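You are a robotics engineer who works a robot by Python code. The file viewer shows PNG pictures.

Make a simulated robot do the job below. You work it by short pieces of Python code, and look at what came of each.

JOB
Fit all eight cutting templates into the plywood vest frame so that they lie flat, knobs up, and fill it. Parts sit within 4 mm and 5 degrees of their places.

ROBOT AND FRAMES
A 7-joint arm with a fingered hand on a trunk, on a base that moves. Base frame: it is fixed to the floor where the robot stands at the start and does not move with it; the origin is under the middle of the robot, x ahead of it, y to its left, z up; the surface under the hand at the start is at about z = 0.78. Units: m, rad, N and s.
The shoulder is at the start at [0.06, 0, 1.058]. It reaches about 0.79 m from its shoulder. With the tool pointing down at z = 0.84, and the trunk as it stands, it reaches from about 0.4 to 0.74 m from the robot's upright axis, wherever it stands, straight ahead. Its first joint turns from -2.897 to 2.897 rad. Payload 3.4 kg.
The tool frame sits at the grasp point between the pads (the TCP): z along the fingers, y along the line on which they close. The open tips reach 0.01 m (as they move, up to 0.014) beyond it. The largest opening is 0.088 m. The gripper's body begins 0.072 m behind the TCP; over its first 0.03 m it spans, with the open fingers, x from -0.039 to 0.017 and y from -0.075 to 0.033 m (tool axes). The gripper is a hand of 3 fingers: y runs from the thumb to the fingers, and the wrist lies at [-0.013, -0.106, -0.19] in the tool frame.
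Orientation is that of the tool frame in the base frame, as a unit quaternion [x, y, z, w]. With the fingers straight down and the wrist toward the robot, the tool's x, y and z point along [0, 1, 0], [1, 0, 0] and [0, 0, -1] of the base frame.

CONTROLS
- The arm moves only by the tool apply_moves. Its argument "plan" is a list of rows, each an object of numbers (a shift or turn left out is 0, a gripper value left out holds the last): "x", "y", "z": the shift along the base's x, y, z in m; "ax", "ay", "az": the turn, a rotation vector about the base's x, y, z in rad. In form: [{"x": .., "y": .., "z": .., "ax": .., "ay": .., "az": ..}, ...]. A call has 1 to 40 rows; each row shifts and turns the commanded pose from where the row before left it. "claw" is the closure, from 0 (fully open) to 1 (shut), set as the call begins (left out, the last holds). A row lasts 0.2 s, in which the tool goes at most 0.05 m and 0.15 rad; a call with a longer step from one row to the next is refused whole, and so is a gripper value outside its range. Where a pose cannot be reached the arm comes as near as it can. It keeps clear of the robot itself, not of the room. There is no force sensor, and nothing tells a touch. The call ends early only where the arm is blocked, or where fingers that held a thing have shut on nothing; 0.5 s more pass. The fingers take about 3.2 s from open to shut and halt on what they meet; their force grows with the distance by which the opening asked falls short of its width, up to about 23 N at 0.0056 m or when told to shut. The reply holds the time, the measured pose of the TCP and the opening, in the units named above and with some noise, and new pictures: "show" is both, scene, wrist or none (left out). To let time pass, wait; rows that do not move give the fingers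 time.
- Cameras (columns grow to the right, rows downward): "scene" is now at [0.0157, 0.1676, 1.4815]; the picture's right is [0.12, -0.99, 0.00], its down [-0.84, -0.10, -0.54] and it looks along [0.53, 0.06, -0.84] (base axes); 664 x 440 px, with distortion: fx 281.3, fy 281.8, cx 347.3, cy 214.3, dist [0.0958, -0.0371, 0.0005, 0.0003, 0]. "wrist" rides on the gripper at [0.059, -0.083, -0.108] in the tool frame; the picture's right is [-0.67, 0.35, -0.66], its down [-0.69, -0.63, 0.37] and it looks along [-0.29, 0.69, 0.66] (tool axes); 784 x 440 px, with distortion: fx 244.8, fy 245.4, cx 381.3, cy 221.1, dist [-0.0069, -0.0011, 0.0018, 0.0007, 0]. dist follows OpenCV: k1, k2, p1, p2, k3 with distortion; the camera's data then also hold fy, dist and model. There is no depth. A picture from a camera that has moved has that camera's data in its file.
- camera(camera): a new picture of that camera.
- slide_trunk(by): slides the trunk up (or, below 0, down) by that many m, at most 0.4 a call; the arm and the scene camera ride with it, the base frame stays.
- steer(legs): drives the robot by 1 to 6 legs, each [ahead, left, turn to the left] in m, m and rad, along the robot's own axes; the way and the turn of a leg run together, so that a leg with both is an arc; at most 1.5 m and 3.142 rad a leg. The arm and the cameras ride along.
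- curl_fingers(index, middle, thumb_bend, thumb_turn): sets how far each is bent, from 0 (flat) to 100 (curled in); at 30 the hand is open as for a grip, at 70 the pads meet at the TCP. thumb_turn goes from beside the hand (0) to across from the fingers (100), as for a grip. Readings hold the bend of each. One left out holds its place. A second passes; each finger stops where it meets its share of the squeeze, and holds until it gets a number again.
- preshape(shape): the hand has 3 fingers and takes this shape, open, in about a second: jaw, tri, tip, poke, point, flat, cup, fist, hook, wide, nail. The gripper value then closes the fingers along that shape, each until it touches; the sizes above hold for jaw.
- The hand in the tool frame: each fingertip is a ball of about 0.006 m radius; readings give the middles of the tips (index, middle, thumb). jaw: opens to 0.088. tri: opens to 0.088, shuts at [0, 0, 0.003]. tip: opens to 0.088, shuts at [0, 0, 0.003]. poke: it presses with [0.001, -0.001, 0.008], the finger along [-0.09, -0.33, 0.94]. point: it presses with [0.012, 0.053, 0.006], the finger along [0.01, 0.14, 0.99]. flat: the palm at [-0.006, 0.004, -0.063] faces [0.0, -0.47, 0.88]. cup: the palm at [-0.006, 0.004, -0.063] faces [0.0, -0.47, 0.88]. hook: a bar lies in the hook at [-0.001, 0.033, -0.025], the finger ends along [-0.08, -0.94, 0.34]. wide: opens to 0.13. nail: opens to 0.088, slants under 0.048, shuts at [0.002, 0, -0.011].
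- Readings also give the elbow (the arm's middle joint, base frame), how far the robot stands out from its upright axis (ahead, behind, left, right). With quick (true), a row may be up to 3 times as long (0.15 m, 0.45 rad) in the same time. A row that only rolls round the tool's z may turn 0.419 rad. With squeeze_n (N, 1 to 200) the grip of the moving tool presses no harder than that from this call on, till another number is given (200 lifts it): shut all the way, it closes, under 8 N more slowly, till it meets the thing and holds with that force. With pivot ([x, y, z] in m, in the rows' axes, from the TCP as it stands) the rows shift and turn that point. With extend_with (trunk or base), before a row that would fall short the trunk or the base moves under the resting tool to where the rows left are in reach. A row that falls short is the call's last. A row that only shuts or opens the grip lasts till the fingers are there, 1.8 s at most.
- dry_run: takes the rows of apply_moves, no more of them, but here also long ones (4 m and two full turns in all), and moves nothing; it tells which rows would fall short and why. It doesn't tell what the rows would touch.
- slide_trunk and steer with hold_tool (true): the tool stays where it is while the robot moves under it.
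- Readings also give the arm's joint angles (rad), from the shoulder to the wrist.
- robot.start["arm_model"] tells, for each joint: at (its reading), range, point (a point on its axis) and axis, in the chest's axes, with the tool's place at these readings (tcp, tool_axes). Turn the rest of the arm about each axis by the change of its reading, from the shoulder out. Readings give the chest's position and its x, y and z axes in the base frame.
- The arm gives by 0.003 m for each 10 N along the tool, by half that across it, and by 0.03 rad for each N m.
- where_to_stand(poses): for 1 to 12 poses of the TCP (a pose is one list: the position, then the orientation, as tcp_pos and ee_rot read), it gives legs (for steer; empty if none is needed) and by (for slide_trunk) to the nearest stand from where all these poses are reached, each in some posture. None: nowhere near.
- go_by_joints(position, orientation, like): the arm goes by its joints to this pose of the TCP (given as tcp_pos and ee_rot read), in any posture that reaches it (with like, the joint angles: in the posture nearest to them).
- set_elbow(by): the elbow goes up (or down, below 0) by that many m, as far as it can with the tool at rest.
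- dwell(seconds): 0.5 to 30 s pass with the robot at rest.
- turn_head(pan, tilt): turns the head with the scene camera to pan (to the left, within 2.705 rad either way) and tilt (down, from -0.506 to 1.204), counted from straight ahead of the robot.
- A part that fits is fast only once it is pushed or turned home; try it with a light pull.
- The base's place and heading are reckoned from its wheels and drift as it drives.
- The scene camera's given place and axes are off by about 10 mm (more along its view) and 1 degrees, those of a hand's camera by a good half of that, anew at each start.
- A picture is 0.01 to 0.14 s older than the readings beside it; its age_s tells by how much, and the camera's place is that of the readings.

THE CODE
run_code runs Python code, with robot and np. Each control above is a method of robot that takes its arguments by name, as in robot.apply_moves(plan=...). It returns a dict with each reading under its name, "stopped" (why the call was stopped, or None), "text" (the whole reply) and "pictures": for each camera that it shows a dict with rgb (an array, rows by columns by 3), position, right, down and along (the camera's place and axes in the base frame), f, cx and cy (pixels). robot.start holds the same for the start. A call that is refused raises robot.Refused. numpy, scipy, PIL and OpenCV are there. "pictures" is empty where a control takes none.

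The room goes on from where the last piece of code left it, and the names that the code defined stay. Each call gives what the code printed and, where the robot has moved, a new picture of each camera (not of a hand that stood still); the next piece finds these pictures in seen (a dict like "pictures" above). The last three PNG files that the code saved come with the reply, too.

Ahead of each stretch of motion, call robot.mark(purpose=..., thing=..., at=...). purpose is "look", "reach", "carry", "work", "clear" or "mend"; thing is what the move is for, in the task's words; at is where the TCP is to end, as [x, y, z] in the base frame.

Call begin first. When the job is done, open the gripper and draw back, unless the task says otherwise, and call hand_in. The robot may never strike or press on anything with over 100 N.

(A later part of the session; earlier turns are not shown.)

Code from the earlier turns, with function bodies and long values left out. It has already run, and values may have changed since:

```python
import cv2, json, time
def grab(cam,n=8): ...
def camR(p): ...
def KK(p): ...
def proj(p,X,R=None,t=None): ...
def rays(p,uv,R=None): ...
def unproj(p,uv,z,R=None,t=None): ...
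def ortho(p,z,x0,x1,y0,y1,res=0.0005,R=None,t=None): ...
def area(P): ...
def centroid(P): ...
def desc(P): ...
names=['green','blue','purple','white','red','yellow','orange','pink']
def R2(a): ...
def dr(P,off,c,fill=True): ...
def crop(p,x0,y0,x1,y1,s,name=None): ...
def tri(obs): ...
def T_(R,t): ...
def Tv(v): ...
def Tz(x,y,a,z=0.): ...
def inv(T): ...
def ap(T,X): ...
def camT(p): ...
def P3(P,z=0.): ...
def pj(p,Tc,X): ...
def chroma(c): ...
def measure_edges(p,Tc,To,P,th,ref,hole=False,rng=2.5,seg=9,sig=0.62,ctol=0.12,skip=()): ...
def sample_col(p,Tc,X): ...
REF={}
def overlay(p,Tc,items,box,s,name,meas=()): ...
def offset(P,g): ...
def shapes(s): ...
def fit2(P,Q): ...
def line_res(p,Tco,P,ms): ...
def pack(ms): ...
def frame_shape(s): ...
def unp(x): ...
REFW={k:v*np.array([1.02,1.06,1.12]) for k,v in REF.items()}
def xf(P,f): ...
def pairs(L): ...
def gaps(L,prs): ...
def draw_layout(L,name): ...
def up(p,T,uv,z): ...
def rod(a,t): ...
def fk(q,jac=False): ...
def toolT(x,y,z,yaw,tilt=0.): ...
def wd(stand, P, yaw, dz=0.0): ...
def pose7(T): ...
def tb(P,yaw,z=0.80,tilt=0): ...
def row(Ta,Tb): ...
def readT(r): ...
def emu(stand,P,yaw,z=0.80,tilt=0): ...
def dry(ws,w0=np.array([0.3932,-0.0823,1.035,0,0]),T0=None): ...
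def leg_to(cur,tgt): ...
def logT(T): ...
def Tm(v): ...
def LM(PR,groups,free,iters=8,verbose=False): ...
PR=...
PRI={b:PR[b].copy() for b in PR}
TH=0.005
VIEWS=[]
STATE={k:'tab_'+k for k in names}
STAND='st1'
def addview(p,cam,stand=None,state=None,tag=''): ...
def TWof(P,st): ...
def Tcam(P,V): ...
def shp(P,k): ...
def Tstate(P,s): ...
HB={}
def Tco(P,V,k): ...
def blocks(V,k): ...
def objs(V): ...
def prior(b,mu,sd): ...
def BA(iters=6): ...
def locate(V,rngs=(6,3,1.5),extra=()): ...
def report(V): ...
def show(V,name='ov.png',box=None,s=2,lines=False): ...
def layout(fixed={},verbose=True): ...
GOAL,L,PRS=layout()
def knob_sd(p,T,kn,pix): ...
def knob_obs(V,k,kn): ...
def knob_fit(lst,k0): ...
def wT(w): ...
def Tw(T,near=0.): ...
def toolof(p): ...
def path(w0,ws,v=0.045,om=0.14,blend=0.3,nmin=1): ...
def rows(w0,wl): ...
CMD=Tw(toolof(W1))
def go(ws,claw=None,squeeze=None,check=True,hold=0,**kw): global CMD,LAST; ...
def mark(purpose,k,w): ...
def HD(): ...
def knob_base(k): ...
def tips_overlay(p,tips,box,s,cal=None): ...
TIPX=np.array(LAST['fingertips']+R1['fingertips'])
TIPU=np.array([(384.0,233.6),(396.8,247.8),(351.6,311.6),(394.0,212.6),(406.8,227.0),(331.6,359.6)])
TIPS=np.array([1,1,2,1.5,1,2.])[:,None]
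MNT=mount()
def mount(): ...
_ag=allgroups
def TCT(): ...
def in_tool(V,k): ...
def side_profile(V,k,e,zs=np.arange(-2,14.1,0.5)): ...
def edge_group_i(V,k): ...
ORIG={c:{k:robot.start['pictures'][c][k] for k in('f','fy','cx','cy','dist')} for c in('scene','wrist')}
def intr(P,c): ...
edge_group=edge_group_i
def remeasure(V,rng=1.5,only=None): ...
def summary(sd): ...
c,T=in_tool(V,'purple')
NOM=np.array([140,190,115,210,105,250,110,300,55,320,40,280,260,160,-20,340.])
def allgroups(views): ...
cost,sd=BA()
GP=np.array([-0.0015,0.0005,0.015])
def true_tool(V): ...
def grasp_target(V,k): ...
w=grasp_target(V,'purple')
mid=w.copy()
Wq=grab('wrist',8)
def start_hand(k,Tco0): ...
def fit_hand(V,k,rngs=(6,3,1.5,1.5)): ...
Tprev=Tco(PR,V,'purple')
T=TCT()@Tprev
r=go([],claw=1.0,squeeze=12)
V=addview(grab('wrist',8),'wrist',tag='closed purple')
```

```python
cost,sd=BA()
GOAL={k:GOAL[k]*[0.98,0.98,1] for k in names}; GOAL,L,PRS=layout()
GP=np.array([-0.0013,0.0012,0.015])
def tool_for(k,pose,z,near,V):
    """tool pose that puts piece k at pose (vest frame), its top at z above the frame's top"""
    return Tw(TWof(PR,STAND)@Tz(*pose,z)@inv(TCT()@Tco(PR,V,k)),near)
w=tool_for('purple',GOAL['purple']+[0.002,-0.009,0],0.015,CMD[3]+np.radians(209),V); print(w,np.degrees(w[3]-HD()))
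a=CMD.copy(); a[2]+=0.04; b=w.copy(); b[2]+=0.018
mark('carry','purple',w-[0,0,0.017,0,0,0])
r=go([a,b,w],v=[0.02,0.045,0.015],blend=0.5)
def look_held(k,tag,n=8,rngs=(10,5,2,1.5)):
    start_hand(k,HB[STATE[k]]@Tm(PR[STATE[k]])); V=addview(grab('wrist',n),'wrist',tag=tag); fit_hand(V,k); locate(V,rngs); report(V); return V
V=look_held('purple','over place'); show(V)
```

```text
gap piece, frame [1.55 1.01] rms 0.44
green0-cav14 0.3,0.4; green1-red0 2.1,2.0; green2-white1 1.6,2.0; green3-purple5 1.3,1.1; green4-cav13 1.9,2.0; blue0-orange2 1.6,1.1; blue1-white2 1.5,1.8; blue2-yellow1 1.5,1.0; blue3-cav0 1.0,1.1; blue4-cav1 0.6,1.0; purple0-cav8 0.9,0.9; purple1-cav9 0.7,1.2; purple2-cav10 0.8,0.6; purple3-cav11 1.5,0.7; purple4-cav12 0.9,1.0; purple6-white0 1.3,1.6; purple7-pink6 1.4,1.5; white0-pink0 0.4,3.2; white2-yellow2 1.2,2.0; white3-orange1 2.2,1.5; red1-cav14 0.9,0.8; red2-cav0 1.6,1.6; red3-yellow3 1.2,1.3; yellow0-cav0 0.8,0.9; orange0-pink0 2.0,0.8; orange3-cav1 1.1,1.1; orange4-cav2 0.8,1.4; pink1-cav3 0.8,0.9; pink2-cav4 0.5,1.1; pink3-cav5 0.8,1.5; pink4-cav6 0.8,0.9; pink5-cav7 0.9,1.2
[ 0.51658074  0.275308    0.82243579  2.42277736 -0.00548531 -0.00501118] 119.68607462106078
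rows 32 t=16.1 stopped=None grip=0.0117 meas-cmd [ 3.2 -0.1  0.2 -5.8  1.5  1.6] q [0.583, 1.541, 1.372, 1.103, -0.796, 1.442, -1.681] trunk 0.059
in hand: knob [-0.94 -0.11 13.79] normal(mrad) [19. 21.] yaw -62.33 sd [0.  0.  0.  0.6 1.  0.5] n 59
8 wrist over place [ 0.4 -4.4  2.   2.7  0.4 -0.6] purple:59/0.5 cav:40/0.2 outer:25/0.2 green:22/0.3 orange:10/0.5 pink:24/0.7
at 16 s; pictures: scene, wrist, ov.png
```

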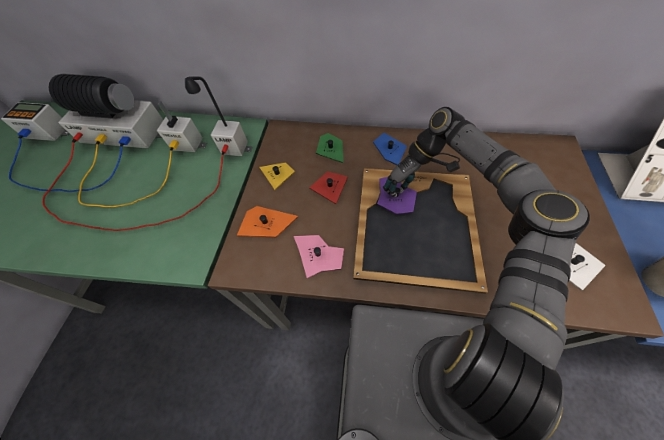

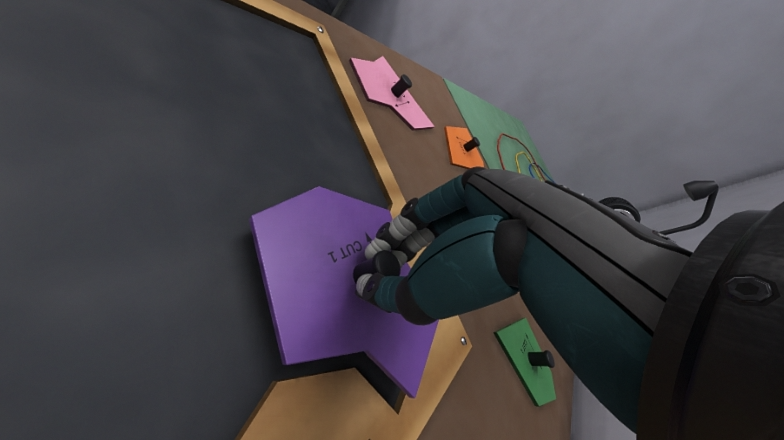

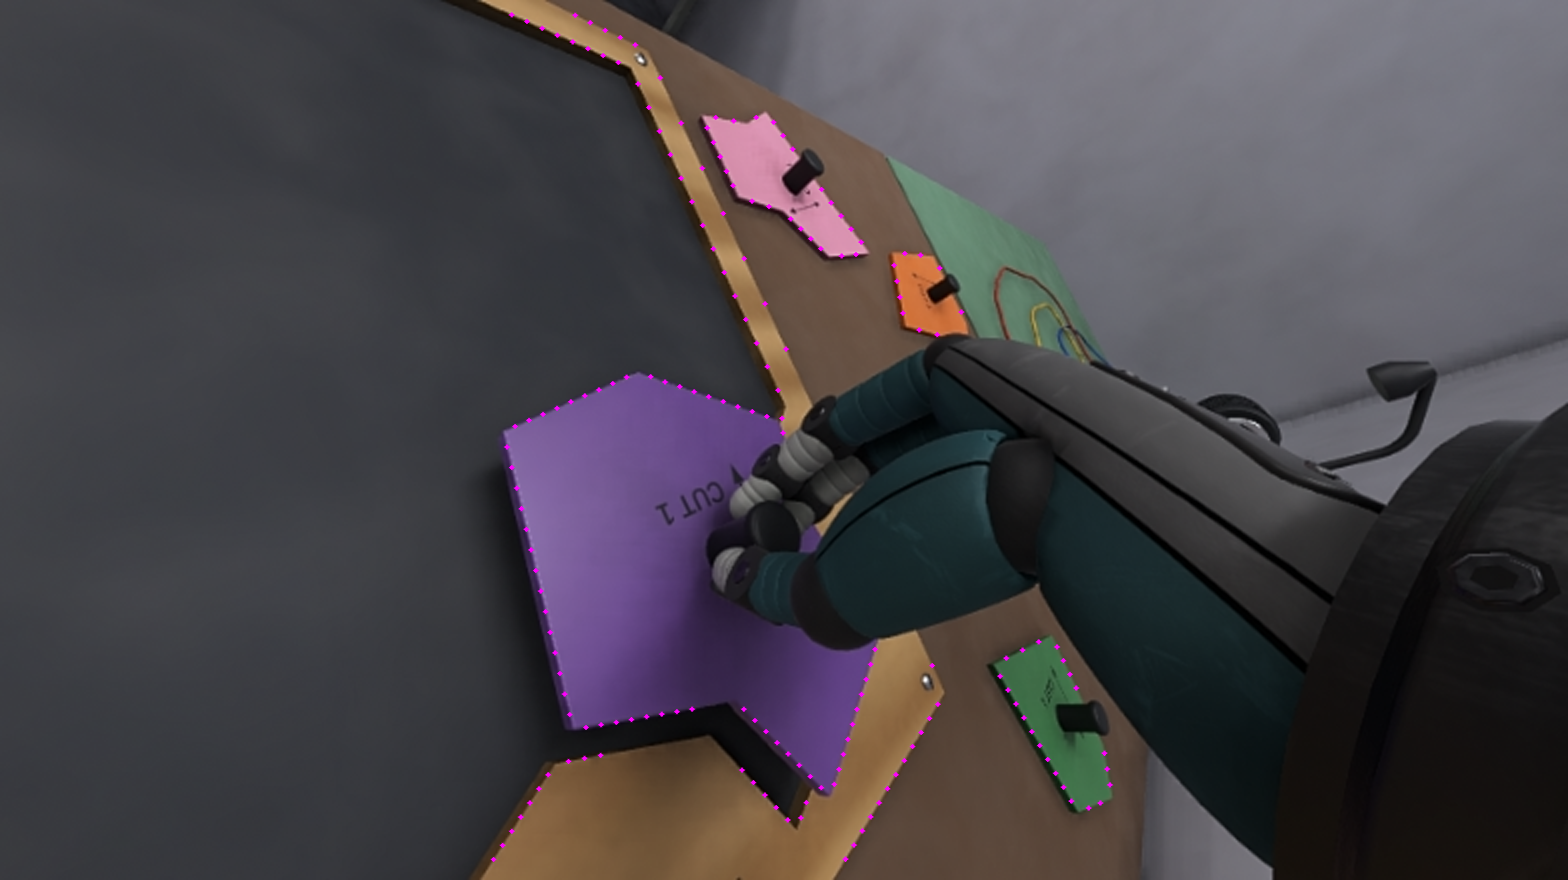

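```python
def remeasure(V,rng=1.5,only=None):
    V['p'].update(intr(PR,V['cam']))
    for k in (only or objs(V)):
        ref=(REF if V['cam']=='scene' else REFW)[k]*(0.6 if rng<=2 and V['cam']=='wrist' else 1)
        m=measure_edges(V['p'],np.eye(4),Tco(PR,V,k),shp(PR,k),{'cav':0.0065,'outer':0.012}.get(k,TH),ref,hole=k=='cav',seg=6 if V['cam']=='scene' else 8,ctol=0.2,rng=rng)
        M=pack(m); M['raw']=m
        if m: M['xy']=rays(ORIG[V['cam']],M['uv'],np.eye(3))
        V['M'][k]=M
for v in VIEWS: remeasure(v)
cost,sd=BA(); summary(sd)
for v in VIEWS: report(v)
def rel(V,k): return Tcam(PR,V)@Tco(PR,V,k)
def prel(V,k):
    T=rel(V,k); zz=ap(T,P3(shp(PR,k)))[:,2]*1000
    print(k,'du,dv',((T[:2,3]-GOAL[k][:2])*1000).round(2),'z',round(T[2,3]*1000,2),'yaw(deg)',np.degrees(np.arctan2(T[1,0],T[0,0])-GOAL[k][2]).round(2),'tilt',(T[:2,2]*1000).round(0),'corner z',zz.round(1))
GOAL,L,PRS=layout()
prel(V,'purple')
print(side_profile(V,'cav',14)); print(side_profile(V,'purple',7))
crop(V['p'],240,320,480,440,6,'z1.png');
```

```text
cal_scene [-7.  -2.6 10.8 -3.8 -5.4 16. ] [1.7 1.6 2.5 2.5 2.6 3.1]
cal_wrist [ 0.1  0.4  4.8  3.3  3.5 -1.5] [0.4 0.4 1.  2.4 2.3 2.3]
in_scene [-0.   2.   2.2] [2.6 1.2 1.9]
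in_wrist [-0.7  1.7  1.4] [1.7 1.8 1.1]
z [792.2] [1.]
zt [-7.2] [0.1]
zp [0.] [2.]
bias [0.7 0.8 1.8 0.8] [0.2 0.3 0.4 0.4]
st0 [  315.1   145.9 -1242.9] [1.6 1.3 3.8]
st1 [  315.    145.5 -1242. ] [0.8 1.1 3.1]
[139.9 190.  114.9 210.1 105.  250.  110.  299.7  55.  320.1  40.1 280.1
 260.1 159.8 -19.9 340. ]
0 scene  [ 0.1 -0.2  0.2 -0.  -0.4  0.6] cav:48/0.3 outer:56/0.2 green:12/0.3 blue:13/0.1 purple:12/0.4 white:18/0.3 red:15/0.5 yellow:13/0.1 orange:24/0.2 pink:23/0.3
1 wrist  [-0.2  0.2 -0.1  0.8  0.2 -0.1] cav:63/0.2 outer:42/0.2 blue:8/0.4 purple:17/0.2 white:23/0.1
2 scene  [-0.2  0.1  0.  -0.1  0.   0.1] cav:51/0.3 outer:56/0.3 green:12/0.2 blue:13/0.3 purple:14/0.2 white:24/0.2 red:14/0.2 yellow:12/0.1 orange:21/0.2 pink:20/0.3
3 wrist  [-0.3 -0.3 -0.8 -0.1  1.1 -1.2] cav:78/0.2 outer:55/0.2 green:14/0.1 blue:17/0.2 purple:2/0.4 white:15/0.1 red:33/0.5
4 wrist hover purple [-0.7  0.1  1.   0.5 -0.3  0.8] purple:61/0.3 white:26/0.3
5 scene hover purple [-0.1  0.  -0.  -0.1  0.1  0.3] cav:51/0.3 outer:54/0.2 green:12/0.1 blue:13/0.3 white:17/0.2 red:14/0.4 yellow:12/0.2 orange:21/0.2 pink:20/0.3
6 wrist at purple [-0.4 -1.3  0.2 -0.8 -0.   1.1] purple:58/0.4 white:29/0.2
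7 wrist closed purple [-0.3 -1.3 -0.1 -0.1 -0.7  1.2] purple:58/0.4 white:29/0.2
8 wrist over place [ 0.2 -1.9  0.6  2.4  0.8 -0.4] purple:61/0.4 cav:48/0.1 outer:25/0.2 green:22/0.1 orange:10/0.4 pink:24/0.3
gap piece, frame [1.61 0.94] rms 0.35
green0-cav14 1.1,1.1; green1-red0 1.8,1.7; green2-white1 1.5,2.0; green3-purple5 1.9,1.5; green4-cav13 1.0,0.9; blue0-orange2 1.6,1.2; blue1-white2 1.6,1.9; blue2-yellow1 1.6,1.1; blue3-cav0 1.0,1.0; blue4-cav1 0.6,0.9; purple0-cav8 1.0,1.1; purple1-cav9 0.8,1.2; purple2-cav10 0.9,0.7; purple3-cav11 1.4,0.7; purple4-cav12 0.9,1.0; purple6-white0 1.3,1.7; purple7-pink6 1.7,1.7; white0-pink0 0.5,3.3; white2-yellow2 1.3,2.0; white3-orange1 2.1,1.4; red1-cav14 0.8,0.7; red2-cav0 1.1,1.2; red3-yellow3 1.3,1.4; yellow0-cav0 0.8,0.8; orange0-pink0 2.0,0.8; orange3-cav1 0.9,1.0; orange4-cav2 0.8,1.2; pink1-cav3 0.7,1.0; pink2-cav4 0.9,0.8; pink3-cav5 0.8,1.2; pink4-cav6 0.9,0.5; pink5-cav7 0.7,1.3
purple du,dv [ 1.33 -9.71] z 16.49 yaw(deg) 1.96 tilt [ -4. -27.] corner z [17.2 17.5 18.5 17.8 16.4 15.3 14.8 15.3]
-2.0:168/94 -1.5:167/97 -1.0:156/91 -0.5:130/72 0.0:95/45 0.5:67/23 1.0:52/15 1.5:49/17 2.0:50/21 2.5:51/24 3.0:51/25 3.5:50/26 4.0:49/27 4.5:47/28 5.0:46/31 5.5:46/34 6.0:46/39 6.5:46/42 7.0:45/45 7.5:45/46 8.0:44/48 8.5:44/49 9.0:45/49 9.5:45/50 10.0:46/51 10.5:46/52 11.0:47/52 11.5:48/53 12.0:48/54 12.5:48/54 13.0:49/55 13.5:49/55 14.0:49/55
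-2.0:136/168 -1.5:138/169 -1.0:130/160 -0.5:112/141 0.0:89/116 0.5:70/95 1.0:59/82 1.5:55/77 2.0:55/75 2.5:56/75 3.0:57/74 3.5:54/69 4.0:47/60 4.5:36/47 5.0:26/35 5.5:20/27 6.0:18/23 6.5:19/22 7.0:19/22 7.5:19/22 8.0:19/22 8.5:20/22 9.0:20/22 9.5:20/23 10.0:20/23 10.5:21/23 11.0:21/24 11.5:21/24 12.0:22/25 12.5:22/25 13.0:23/25 13.5:23/26 14.0:24/27
at 16 s; pictures: z1.png
```

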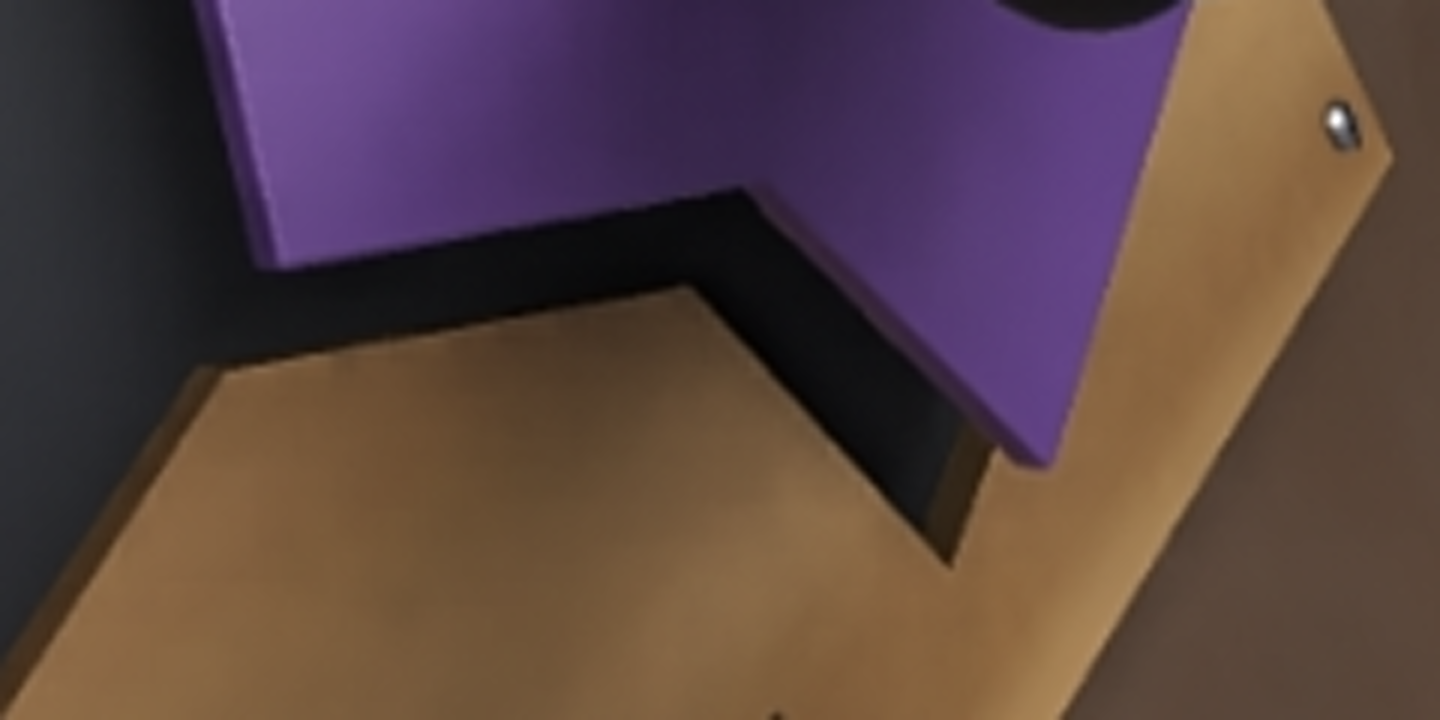

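```python
PR['zp'][0]=-1.2
def aim(V,k,du=0,dv=0,z=-1.2,da=0,level=True):
    T=rel(V,k); Td=Tz(GOAL[k][0]+du*1e-3,GOAL[k][1]+dv*1e-3,GOAL[k][2]+np.radians(da),z*1e-3)
    if not level: Td[:3,:3]=rod([0,0,1],GOAL[k][2]+np.radians(da)-np.arctan2(T[1,0],T[0,0]))@T[:3,:3]
    W=TWof(PR,STAND); t=true_tool(V)
    return CMD+Tw(W@Td@inv(T)@inv(W)@t,CMD[3])-Tw(t,CMD[3])
def curgaps(k,pose=None,V=None):
    Lc={'cav':shp(PR,'cav')}
    for j in names:
        if j!=k and STATE[j].startswith('pl'): Lc[j]=xf(shp(PR,j),PR[STATE[j]]*1e-3)
    if V is not None: Lc[k]=ap(rel(V,k),P3(shp(PR,k)))[:,:2]
    else: Lc[k]=xf(shp(PR,k),PR[STATE[k]]*1e-3 if pose is None else pose)
    pp=[p for p in PRS if k in(p[0],p[2]) and p[0] in Lc and p[2] in Lc]
    print('gaps:','; '.join(f'{p[0]}{p[1]}-{p[2]}{p[3]} {g[0]:.1f},{g[1]:.1f}' for p,g in zip(pp,gaps(Lc,pp))))
curgaps('purple',GOAL['purple']+[0.0016,-0.006,0])
r=go([aim(V,'purple',1.6,-6,9),aim(V,'purple',1.6,-6,1.5)],v=[0.005,0.004])
V=look_held('purple','in recess',rngs=(3,1.5)); prel(V,'purple'); curgaps('purple',V=V)
show(V,box=(200,150,540,440),s=3.5)
```

```text
gaps: purple0-cav8 5.7,5.7; purple1-cav9 1.4,1.8; purple2-cav10 7.1,6.9; purple3-cav11 2.4,1.7; purple4-cav12 3.9,4.0
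rows 5 t=17.3 stopped=None grip=0.0118 meas-cmd [ 1.5  1.3 -0.8 -0.4 -3.   1.7] q [0.553, 1.574, 1.354, 1.038, -0.789, 1.44, -1.691] trunk 0.059
in hand: knob [-1.11  0.6  14.39] normal(mrad) [17. 20.] yaw -62.18 sd [0.  0.  0.  0.6 1.  0.5] n 61
9 wrist in recess [-0.2 -0.9 -1.3  1.1  1.3 -2.1] purple:61/0.3 cav:56/0.3 outer:23/0.3 green:17/0.1 orange:12/0.3 pink:24/0.5
purple du,dv [ 1.56 -5.84] z 1.33 yaw(deg) 0.42 tilt [ 4. -5.] corner z [1.2 1.4 1.7 1.8 1.5 1.4 1.  0.9]
gaps: purple0-cav8 5.2,5.6; purple1-cav9 1.6,2.3; purple2-cav10 6.7,6.9; purple3-cav11 2.0,1.6; purple4-cav12 3.9,4.3
at 17 s; pictures: scene, wrist, ov.png
```

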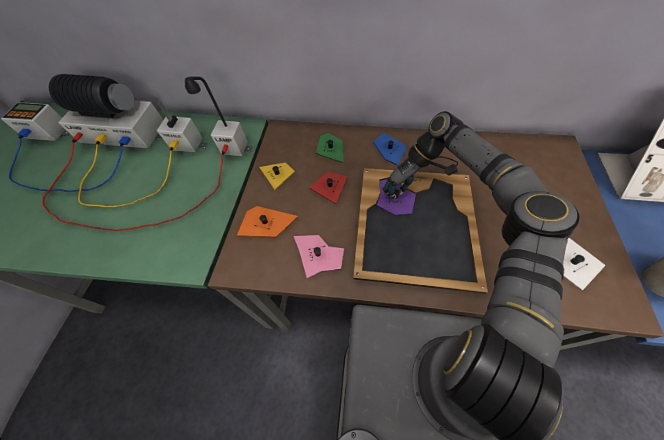

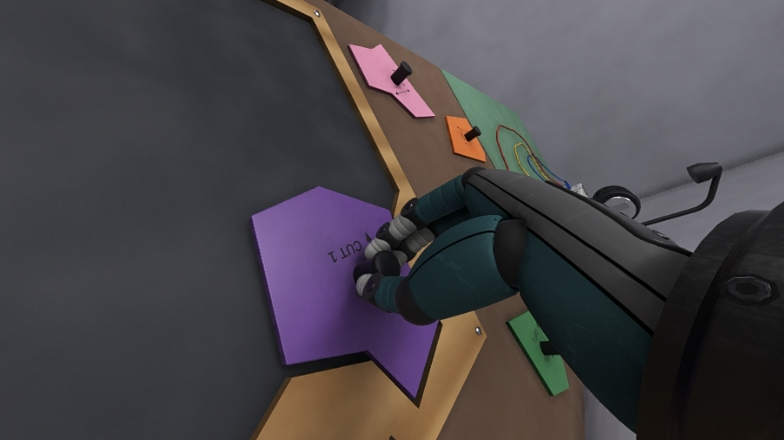

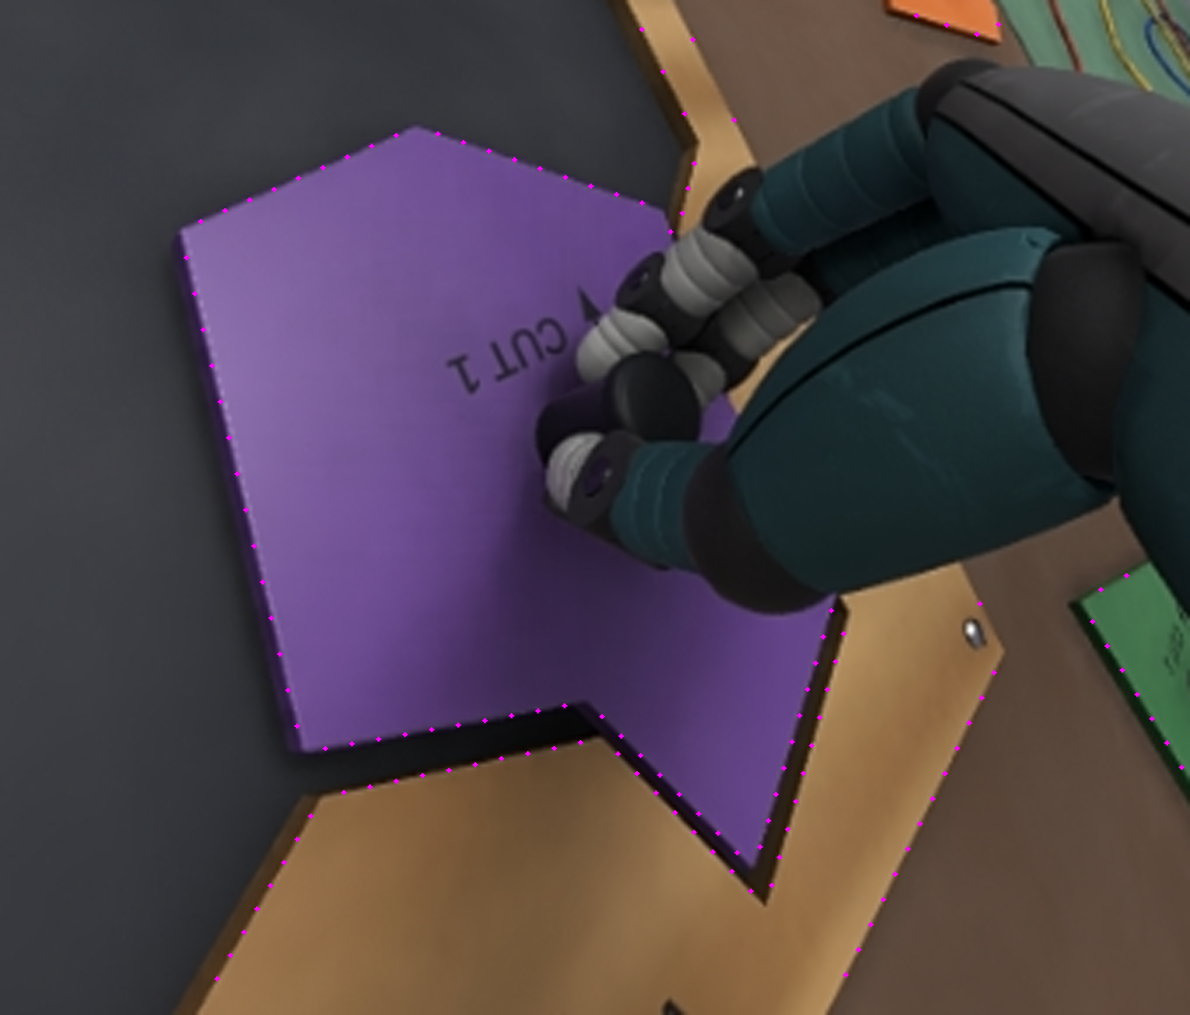

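```python
r=go([aim(V,'purple',-0.4,0.7,0.0),aim(V,'purple',-0.4,0.8,-1.5)],v=[0.003,0.002])
V=look_held('purple','seated',rngs=(3,1.5,1.0)); prel(V,'purple'); curgaps('purple',V=V)
show(V,box=(200,150,540,440),s=3.5)
```

```text
rows 5 t=18.5 stopped=None grip=0.0103 meas-cmd [ 2.9 -0.4  1.9 -1.4  4.8  6.1] q [0.51, 1.581, 1.347, 0.969, -0.787, 1.459, -1.696] trunk 0.059
in hand: knob [-0.78  0.48 14.36] normal(mrad) [20. 14.] yaw -61.73 sd [0.  0.  0.  0.7 1.2 0.5] n 60
10 wrist seated [-1.  -2.   1.6  1.4  1.4 -2.2] purple:60/0.8 cav:54/0.3 outer:23/0.2 green:14/0.3 orange:13/0.1 pink:24/0.3
purple du,dv [ 0.11 -0.44] z -0.71 yaw(deg) -0.5 tilt [-1.  5.] corner z [-0.8 -0.9 -1.1 -1.  -0.8 -0.6 -0.4 -0.4]
gaps: purple0-cav8 1.8,1.4; purple1-cav9 0.7,0.7; purple2-cav10 1.6,0.9; purple3-cav11 2.0,0.8; purple4-cav12 1.1,0.8
at 19 s; pictures: scene, wrist, ov.png
```

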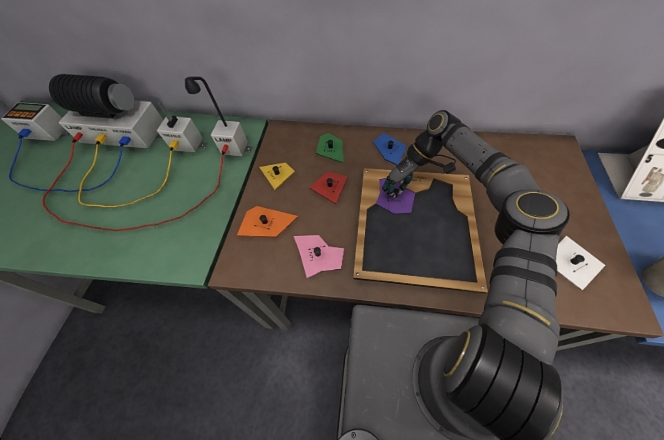

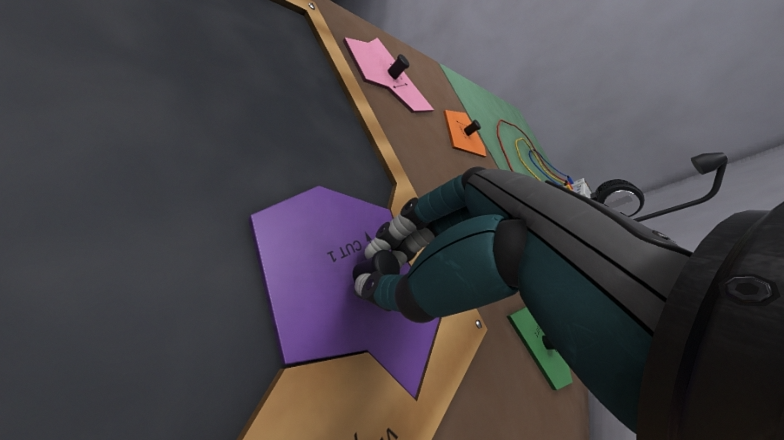

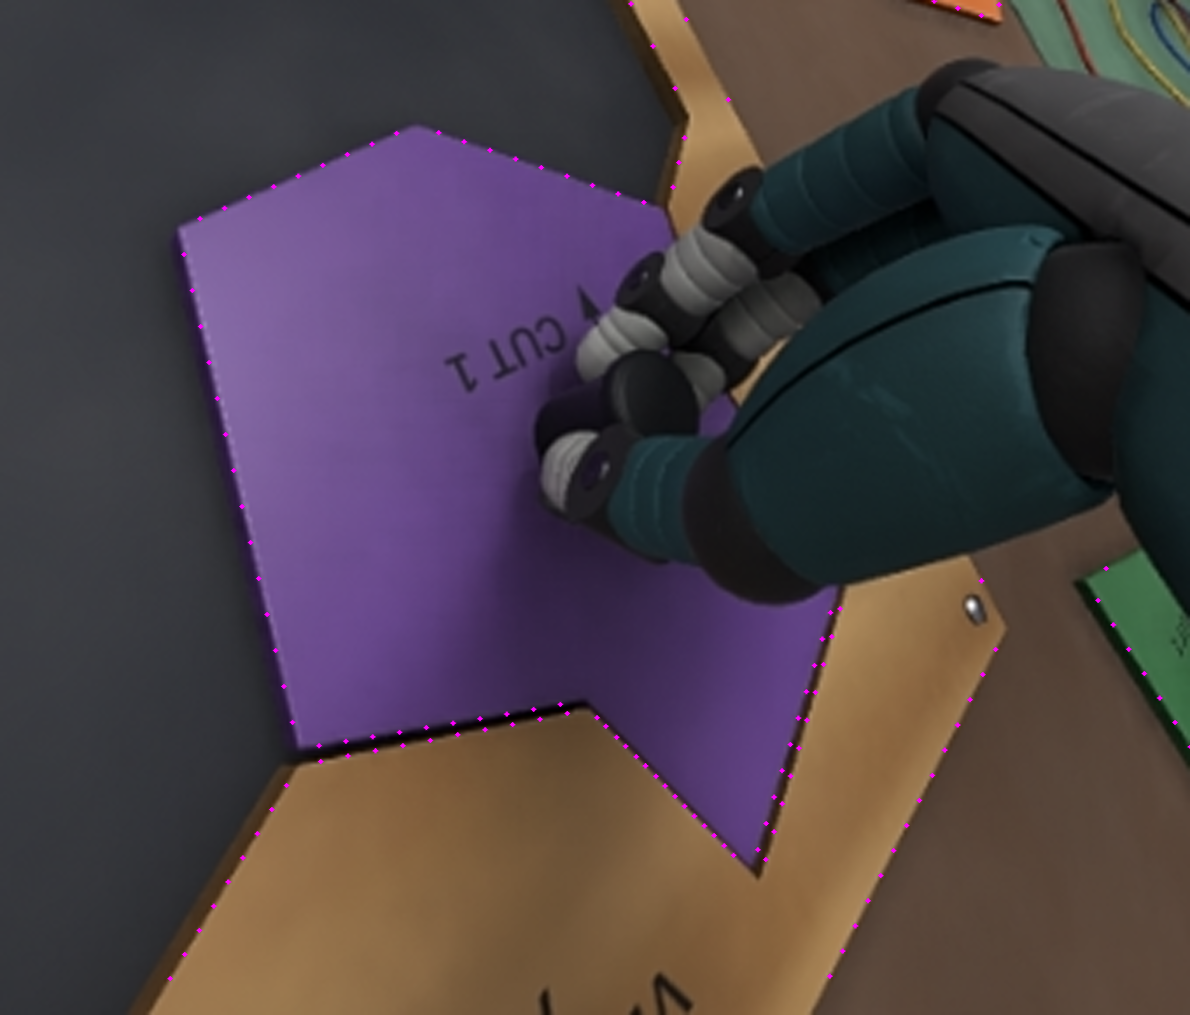

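```python
_rm=remeasure
def inside(P,X):
    Pf=(P*1000).astype(np.float32); return np.array([cv2.pointPolygonTest(Pf,(float(a*1000),float(b*1000)),False)>0 for a,b in X[:,:2]],bool)
def on_top(V,k,uv):
    T=inv(Tco(PR,V,k if k in names else 'cav')); X=up(V['p'],T,uv,0.)
    return inside(shp(PR,k),X) if k in names else inside(shp(PR,'outer'),X)&~inside(shp(PR,'cav'),X)
def weigh(V):
    for k,M in V['M'].items():
        M['s']=np.ones(len(M['e']))
        if k=='outer' or not len(M['e']) or (k in names and V['state'][k].startswith('tab')): continue
        c=ap(Tco(PR,V,k),P3(shp(PR,k))); N=np.cross(c,np.roll(c,-1,0))[:,:2]; N/=np.linalg.norm(N,axis=1)[:,None]; n=N[M['e']]*(-1 if k=='cav' else 1)
        hit=np.zeros(len(n),bool)
        for j in objs(V):
            if j in(k,'outer') or (j in names and V['state'][j].startswith('tab')): continue
            hit|=on_top(V,j,M['uv']+2.8*n)&~(on_top(V,j,M['uv']-1.0*n)&(k in names and V['state'][k].startswith('hand')))
        M['s'][hit]=4
def remeasure(V,rng=1.5,only=None): _rm(V,rng,only); weigh(V)
def edge_group(V,k):
    b,fn,rob=edge_group_i(V,k); s=V['M'][k].get('s',1.); return (b,lambda P:fn(P)/s,rob)
M=V['M']['purple']; c=ap(Tco(PR,V,'purple'),P3(shp(PR,'purple'))); N=np.cross(c,np.roll(c,-1,0))[:,:2]; N/=np.linalg.norm(N,axis=1)[:,None]
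print('normal sign check (should be 0)',on_top(V,'purple',M['uv']+2*N[M['e']]).mean())
fit_hand(V,'purple',(1.5,1.0)); locate(V,(1.5,1.0)); prel(V,'purple'); print(V['M']['purple']['s'])
r=go([aim(V,'purple',-0.3,0.8,rel(V,'purple')[2,3]*1000+0.1,0.1)],v=0.002)
V=look_held('purple','seated',rngs=(3,1.5,1.0)); prel(V,'purple'); curgaps('purple',V=V)
crop(V['p'],200,150,540,440,3.5,'z1.png');
```

```text
normal sign check (should be 0) 0.0
in hand: knob [-0.73  0.59 14.37] normal(mrad) [22. 15.] yaw -61.94 sd [0.  0.  0.  0.8 1.2 0.7] n 59
purple du,dv [ 0.07 -0.53] z -0.71 yaw(deg) -0.3 tilt [-1.  3.] corner z [-0.7 -0.8 -1.  -1.  -0.8 -0.7 -0.5 -0.5]
[1. 1. 1. 1. 1. 1. 1. 1. 1. 1. 4. 4. 4. 4. 4. 4. 4. 1. 1. 1. 4. 4. 4. 4.
 4. 4. 4. 4. 1. 1. 1. 1. 1. 1. 1. 1. 1. 1. 1. 1. 1. 1. 1. 1. 1. 1. 1. 1.
 1. 1. 1. 1. 1. 1. 1. 1. 1. 1. 1. 1.]
rows 1 t=19.1 stopped=None grip=0.0103 meas-cmd [ 1.7  0.5  1.5  3.1 -4.6  1.7] q [0.51, 1.583, 1.351, 0.967, -0.785, 1.461, -1.712] trunk 0.059
in hand: knob [-0.4   0.68 14.71] normal(mrad) [11. 17.] yaw -61.63 sd [0.  0.  0.1 1.5 1.2 0.8] n 57
11 wrist seated [-1.2 -1.5  0.1  1.4  0.2  0.6] purple:57/0.3 cav:56/0.3 outer:23/0.4 green:17/0.1 orange:13/0.3 pink:24/0.6
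purple du,dv [-0.06  0.05] z -0.99 yaw(deg) -0.02 tilt [-0.  5.] corner z [-1.1 -1.2 -1.4 -1.3 -1.  -0.8 -0.7 -0.7]
gaps: purple0-cav8 1.0,1.1; purple1-cav9 0.9,1.2; purple2-cav10 0.9,0.6; purple3-cav11 1.4,0.6; purple4-cav12 0.9,0.9
at 19 s; pictures: scene, wrist, z1.png
```

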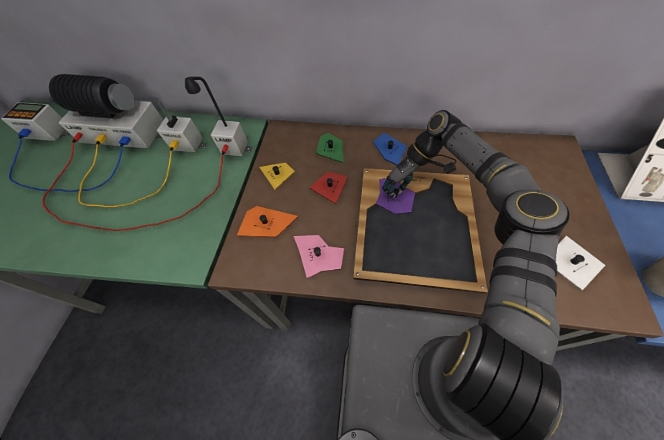

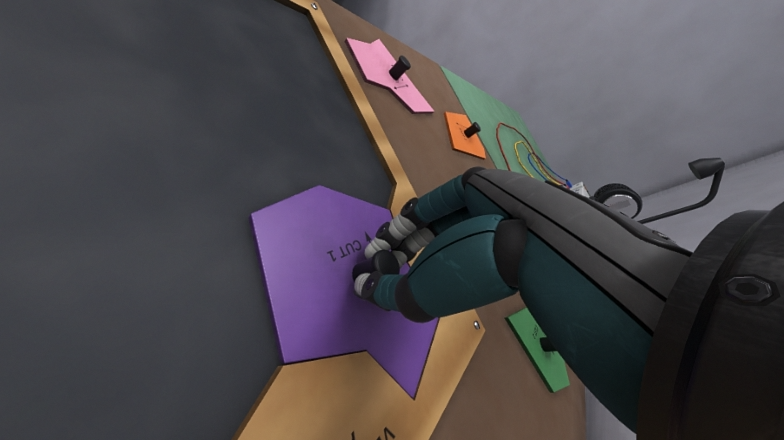

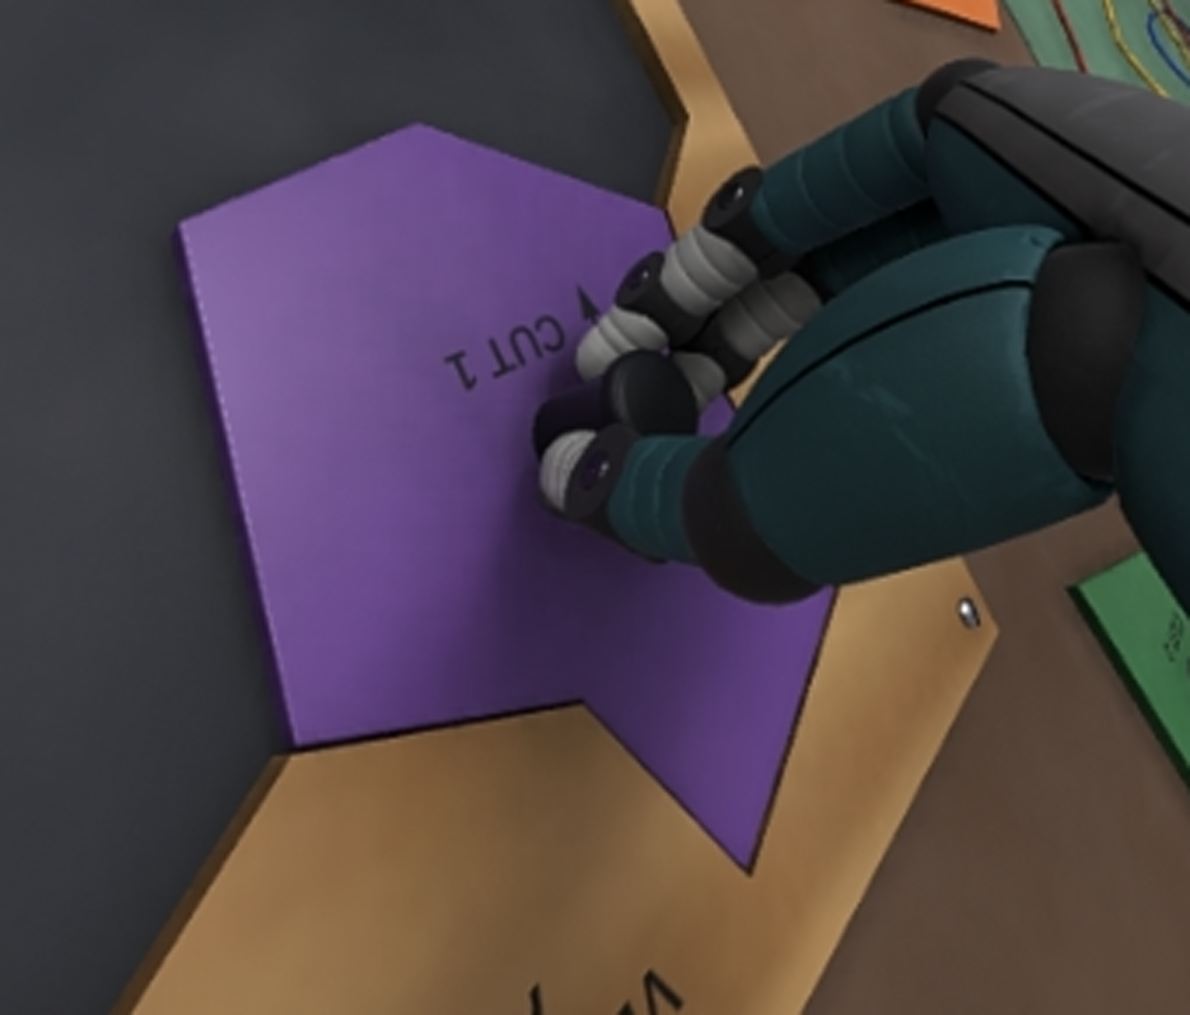

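```python
def release(k,V):
    T=rel(V,k); mark('clear',k,CMD+[0,0,0.04,0,0,0])
    go([],claw=0.6)
    s=f'pl{len(VIEWS)}_{k}'; PR[s]=np.array([T[0,3],T[1,3],np.arctan2(T[1,0],T[0,0])])*1000; STATE[k]=s
    V=addview(grab('wrist',8),'wrist',tag='released '+k); locate(V,(3,1.5,1.0),extra=[s]); report(V); pplaced(); curgaps(k); print('knob in tool',(in_tool(V,k)[0]*1000).round(1)); return V
def pplaced():
    print(' | '.join(f"{k} {(PR[STATE[k]][:2]-GOAL[k][:2]*1000).round(2)} {np.degrees(PR[STATE[k]][2]*1e-3-GOAL[k][2]):.2f}deg" for k in names if STATE[k].startswith('pl')))
def reach(k,yaw,tilt=0,via=(),h=0.05):
    K=knob_base(k); w=np.r_[K+[0,0,h],HD()+np.radians(yaw),0,-np.radians(tilt)]
    w[:2]-=(wT(np.r_[w[:4],0,0])[:3,:3]@GP)[:2]
    a=CMD.copy(); a[2]+=0.042; b=w.copy(); b[2]=max(a[2],w[2])
    mark('reach',k,K+[0,0,0.015])
    go([a,*via,b,w],v=[0.02]+[0.045]*(len(via)+1)+[0.015],blend=0.45)
    V=addview(grab('wrist',8),'wrist',tag='hover '+k); locate(V,(10,5,2,1.5)); report(V); return V
V=release('purple',V)
V=reach('pink',20); print(in_tool(V,'pink')[0]*1000); show(V)
```

```text
rows 1 t=20.4 stopped=None grip=0.0339 meas-cmd [ 2.1  1.1  1.6  1.8 -4.5 -0.6] q [0.508, 1.585, 1.351, 0.965, -0.785, 1.459, -1.712] trunk 0.059
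12 wrist released purple [-1.7 -1.2  0.7  0.7  0.  -0.9] cav:53/0.3 outer:22/0.2 green:16/0.1 purple:49/0.4 orange:13/0.3 pink:24/0.6
purple [-0.18 -0.  ] -0.01deg
gaps: purple0-cav8 1.1,1.2; purple1-cav9 1.0,1.4; purple2-cav10 0.9,0.6; purple3-cav11 1.3,0.5; purple4-cav12 0.8,0.8
knob in tool [ 0.4  0.5 14.3]
rows 17 t=25.2 stopped=None grip=0.0346 meas-cmd [-0.4 -2.1  0.5 -4.2 -2.   0.5] q [-1.813, 0.553, -0.867, 2.307, 0.686, -0.042, 0.094] trunk 0.059
13 wrist hover pink [ 0.  -0.5  0.3  2.3 -1.3 -0.3] cav:22/0.7 outer:13/0.4 green:5/0.3 purple:14/1.0 red:7/0.3 yellow:16/0.8 orange:51/0.7 pink:56/0.9
[-0.43464811  2.18914193 50.44839068]
at 25 s; pictures: scene, wrist, ov.png
```

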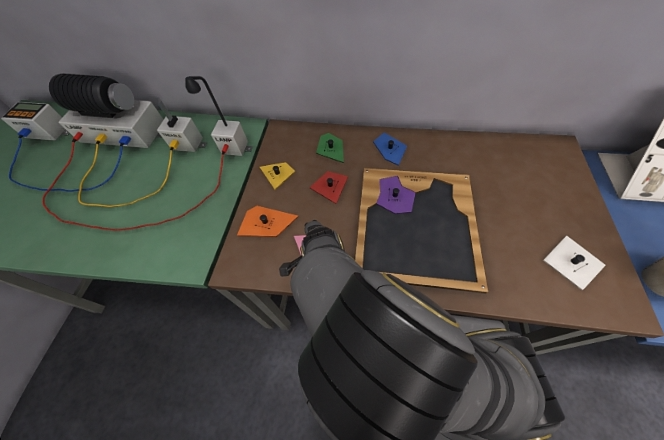

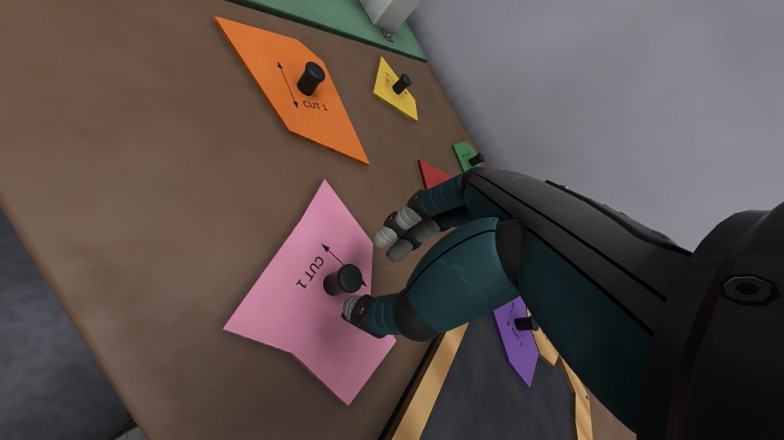

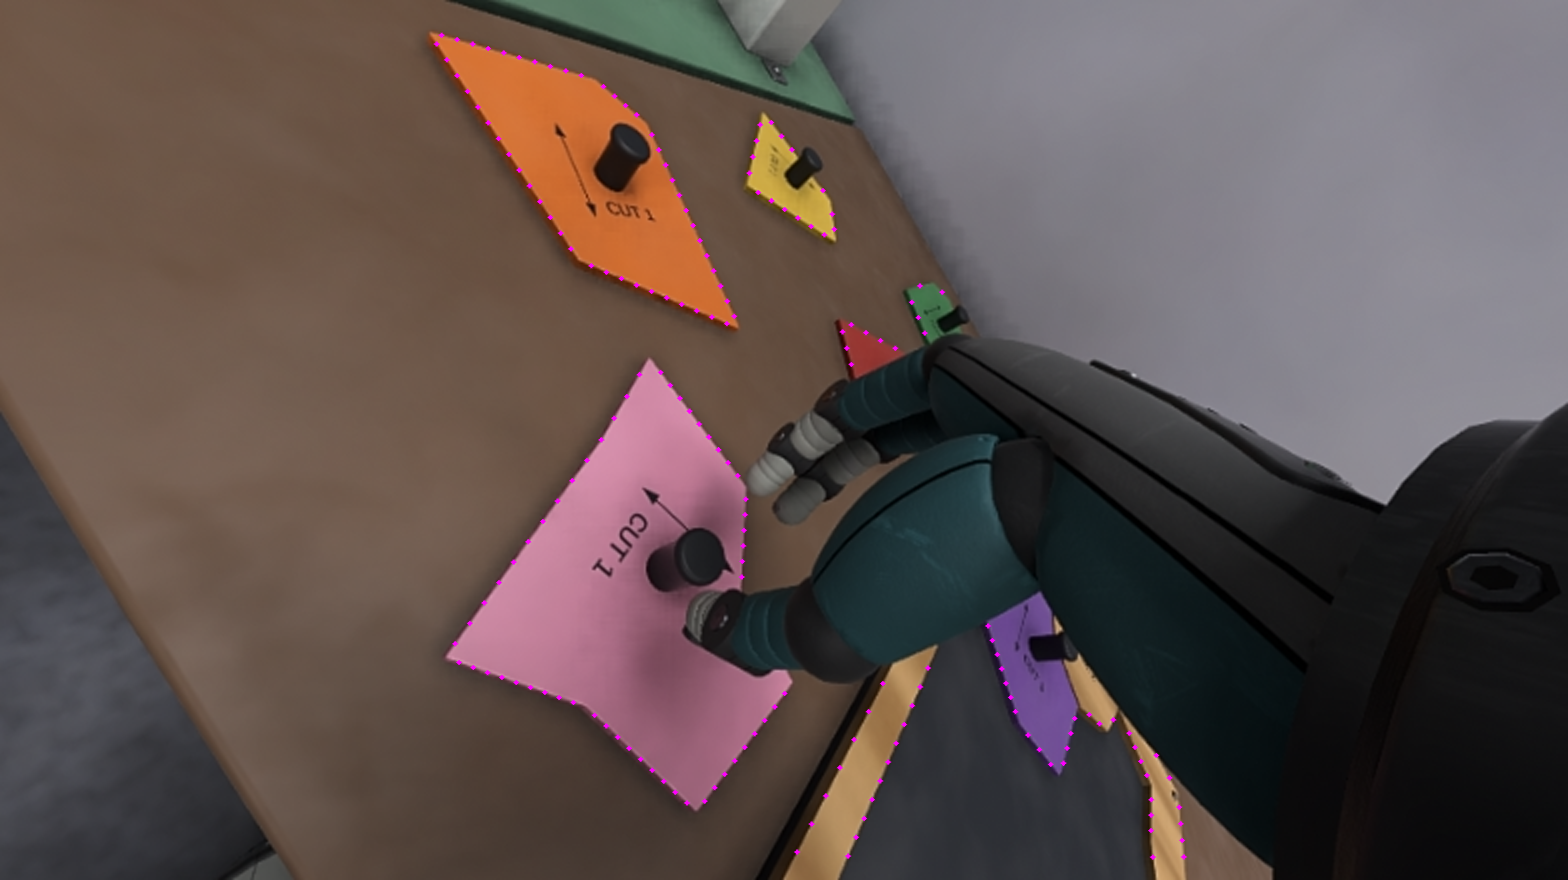

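```python
EXTRA=[]
def add_vertex(k,i,t):
    for D in (PR,PRI):
        P=D['sh_'+k].reshape(-1,2); D['sh_'+k]=np.insert(P,i+1,P[i]+t*(P[(i+1)%len(P)]-P[i]),0).ravel()
add_vertex('pink',0,0.365); add_vertex('white',2,0.495); add_vertex('white',0,0.495)
EXTRA=[('pink',1,0.365),('white',1,0.495),('white',4,0.495)]
_ag2=allgroups
def along_prior(k,i,t):
    def fn(P):
        S=P['sh_'+k].reshape(-1,2); a,b=S[i-1],S[(i+1)%len(S)]; return np.array([(S[i]-a-t*(b-a))@(b-a)/np.linalg.norm(b-a)])/0.7
    return (['sh_'+k],fn,False)
def allgroups(views): return _ag2(views)+[along_prior(*e) for e in EXTRA]
t0=time.time()
for v in VIEWS: remeasure(v)
cost,sd=BA(4); summary(sd); report(V); GOAL,L,PRS=layout(); pplaced(); print(desc(shp(PR,'white'))); print(desc(shp(PR,'pink'))); print(time.time()-t0)
def pick(k,V):
    w=grasp_target(V,k); mid=w.copy(); mid[2]+=0.024
    go([mid,w],v=[0.013,0.013])
    V=addview(grab('wrist',6),'wrist',tag='at '+k); locate(V,(6,3,1.5)); c=in_tool(V,k)[0]; print('at',(c*1000).round(1))
    if np.abs(c-GP).max()>0.0028: print('NOT CLOSED'); return V
    return close(k,V)
def close(k,V):
    Tprev=Tco(PR,V,k); r=go([],claw=1.0,squeeze=12); print(r['fingertips'])
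    start_hand(k,Tprev); V=addview(grab('wrist',6),'wrist',tag='closed '+k); fit_hand(V,k); locate(V,(3,1.5)); report(V); return V
V=pick('pink',V)
```

```text
cal_scene [-7.  -3.6 11.5 -3.6 -5.  16.8] [1.4 1.3 2.4 2.4 2.2 2.5]
cal_wrist [-0.1  0.2  4.7  3.9  4.7 -1.1] [0.3 0.4 0.8 1.9 2.  1.6]
in_scene [0.6 1.6 2.9] [2.5 1.  1.8]
in_wrist [-1.1  1.   2.3] [1.6 1.7 1. ]
z [792.2] [0.8]
zt [-7.3] [0.]
zp [-1.3] [0.1]
bias [0.8 0.8 1.8 0.9] [0.2 0.3 0.3 0.3]
st0 [  315.7   146.  -1243.6] [1.3 1.3 3. ]
st1 [  315.6   145.9 -1242.9] [0.5 0.7 2.1]
[140.  190.  114.9 210.2 105.  250.  110.  299.9  55.1 320.   40.  280.
 260.  159.9 -19.9 339.9]
13 wrist hover pink [ 0.5 -1.   0.9  1.1 -1.5  0.2] cav:22/0.4 outer:13/0.1 green:5/0.3 purple:14/0.5 red:7/0.3 yellow:16/0.3 orange:51/0.2 pink:61/0.2
gap piece, frame [1.61 0.85] rms 0.16
green0-cav14 1.0,0.9; green1-red0 1.7,1.6; green2-white2 1.5,1.9; green3-purple5 1.8,1.4; green4-cav13 0.8,1.0; blue0-orange2 1.7,1.6; blue1-white4 1.8,1.6; blue2-yellow1 1.6,1.5; blue3-cav0 1.0,0.9; blue4-cav1 0.7,0.9; purple0-cav8 0.9,0.9; purple1-cav9 0.8,1.2; purple2-cav10 0.8,0.8; purple3-cav11 1.5,0.5; purple4-cav12 0.8,0.9; purple6-white1 1.8,1.5; purple7-pink7 1.5,1.7; white0-pink0 1.6,1.4; white3-yellow2 1.4,1.5; white5-orange1 1.8,1.7; red1-cav14 0.8,0.8; red2-cav0 0.9,1.0; red3-yellow3 1.6,1.5; yellow0-cav0 0.7,0.6; orange0-pink1 1.6,1.6; orange3-cav1 1.0,0.9; orange4-cav2 0.9,1.0; pink2-cav3 0.8,0.7; pink3-cav4 0.8,0.6; pink4-cav5 0.9,0.8; pink5-cav6 0.9,0.4; pink6-cav7 0.7,0.9
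purple [-0.32  0.13] -0.13deg
<0:92> 47.2 <1:179> 48.2 <2:91> 100.4 <3:93> 49.3 <4:180> 50.2 <5:85> 106.5
<0:68> 46.6 <1:185> 80.7 <2:83> 40.7 <3:200> 49.5 <4:104> 57.2 <5:91> 42.4 <6:222> 44.3 <7:127> 69.5
3.644325017929077
knob in tool [-0.3  2.6 50.6]
rows 4 t=26.5 stopped=None grip=0.0346 meas-cmd [-1.2 -1.  -1.5 -2.9 -0.1  1.4] q [-1.599, 0.625, -0.627, 2.274, 0.646, -0.166, 0.145] trunk 0.059
at [-1.5  1.6 13.1]
rows 1 t=28.1 stopped=None grip=0.0069 meas-cmd [-1.4 -1.1 -1.7 -2.8  0.   2. ] q [-1.597, 0.625, -0.627, 2.276, 0.646, -0.166, 0.145] trunk 0.059
[[0.0043, 0.0077, 0.0041], [-0.0088, 0.0092, 0.0026], [0.0004, -0.0122, 0.0026]]
in hand: knob [-2.13 -0.56 12.66] normal(mrad) [-5.  2.] yaw -87.79 sd [0.  0.  0.1 1.3 1.2 0.3] n 64
15 wrist closed pink [ 0.8 -0.   0.9  0.3  1.5 -0.5] pink:65/0.2 cav:14/0.1 outer:10/0.2 green:8/0.4 purple:13/0.3 red:8/0.3 yellow:16/0.2 orange:39/0.2
at 28 s; pictures: scene, wrist
```

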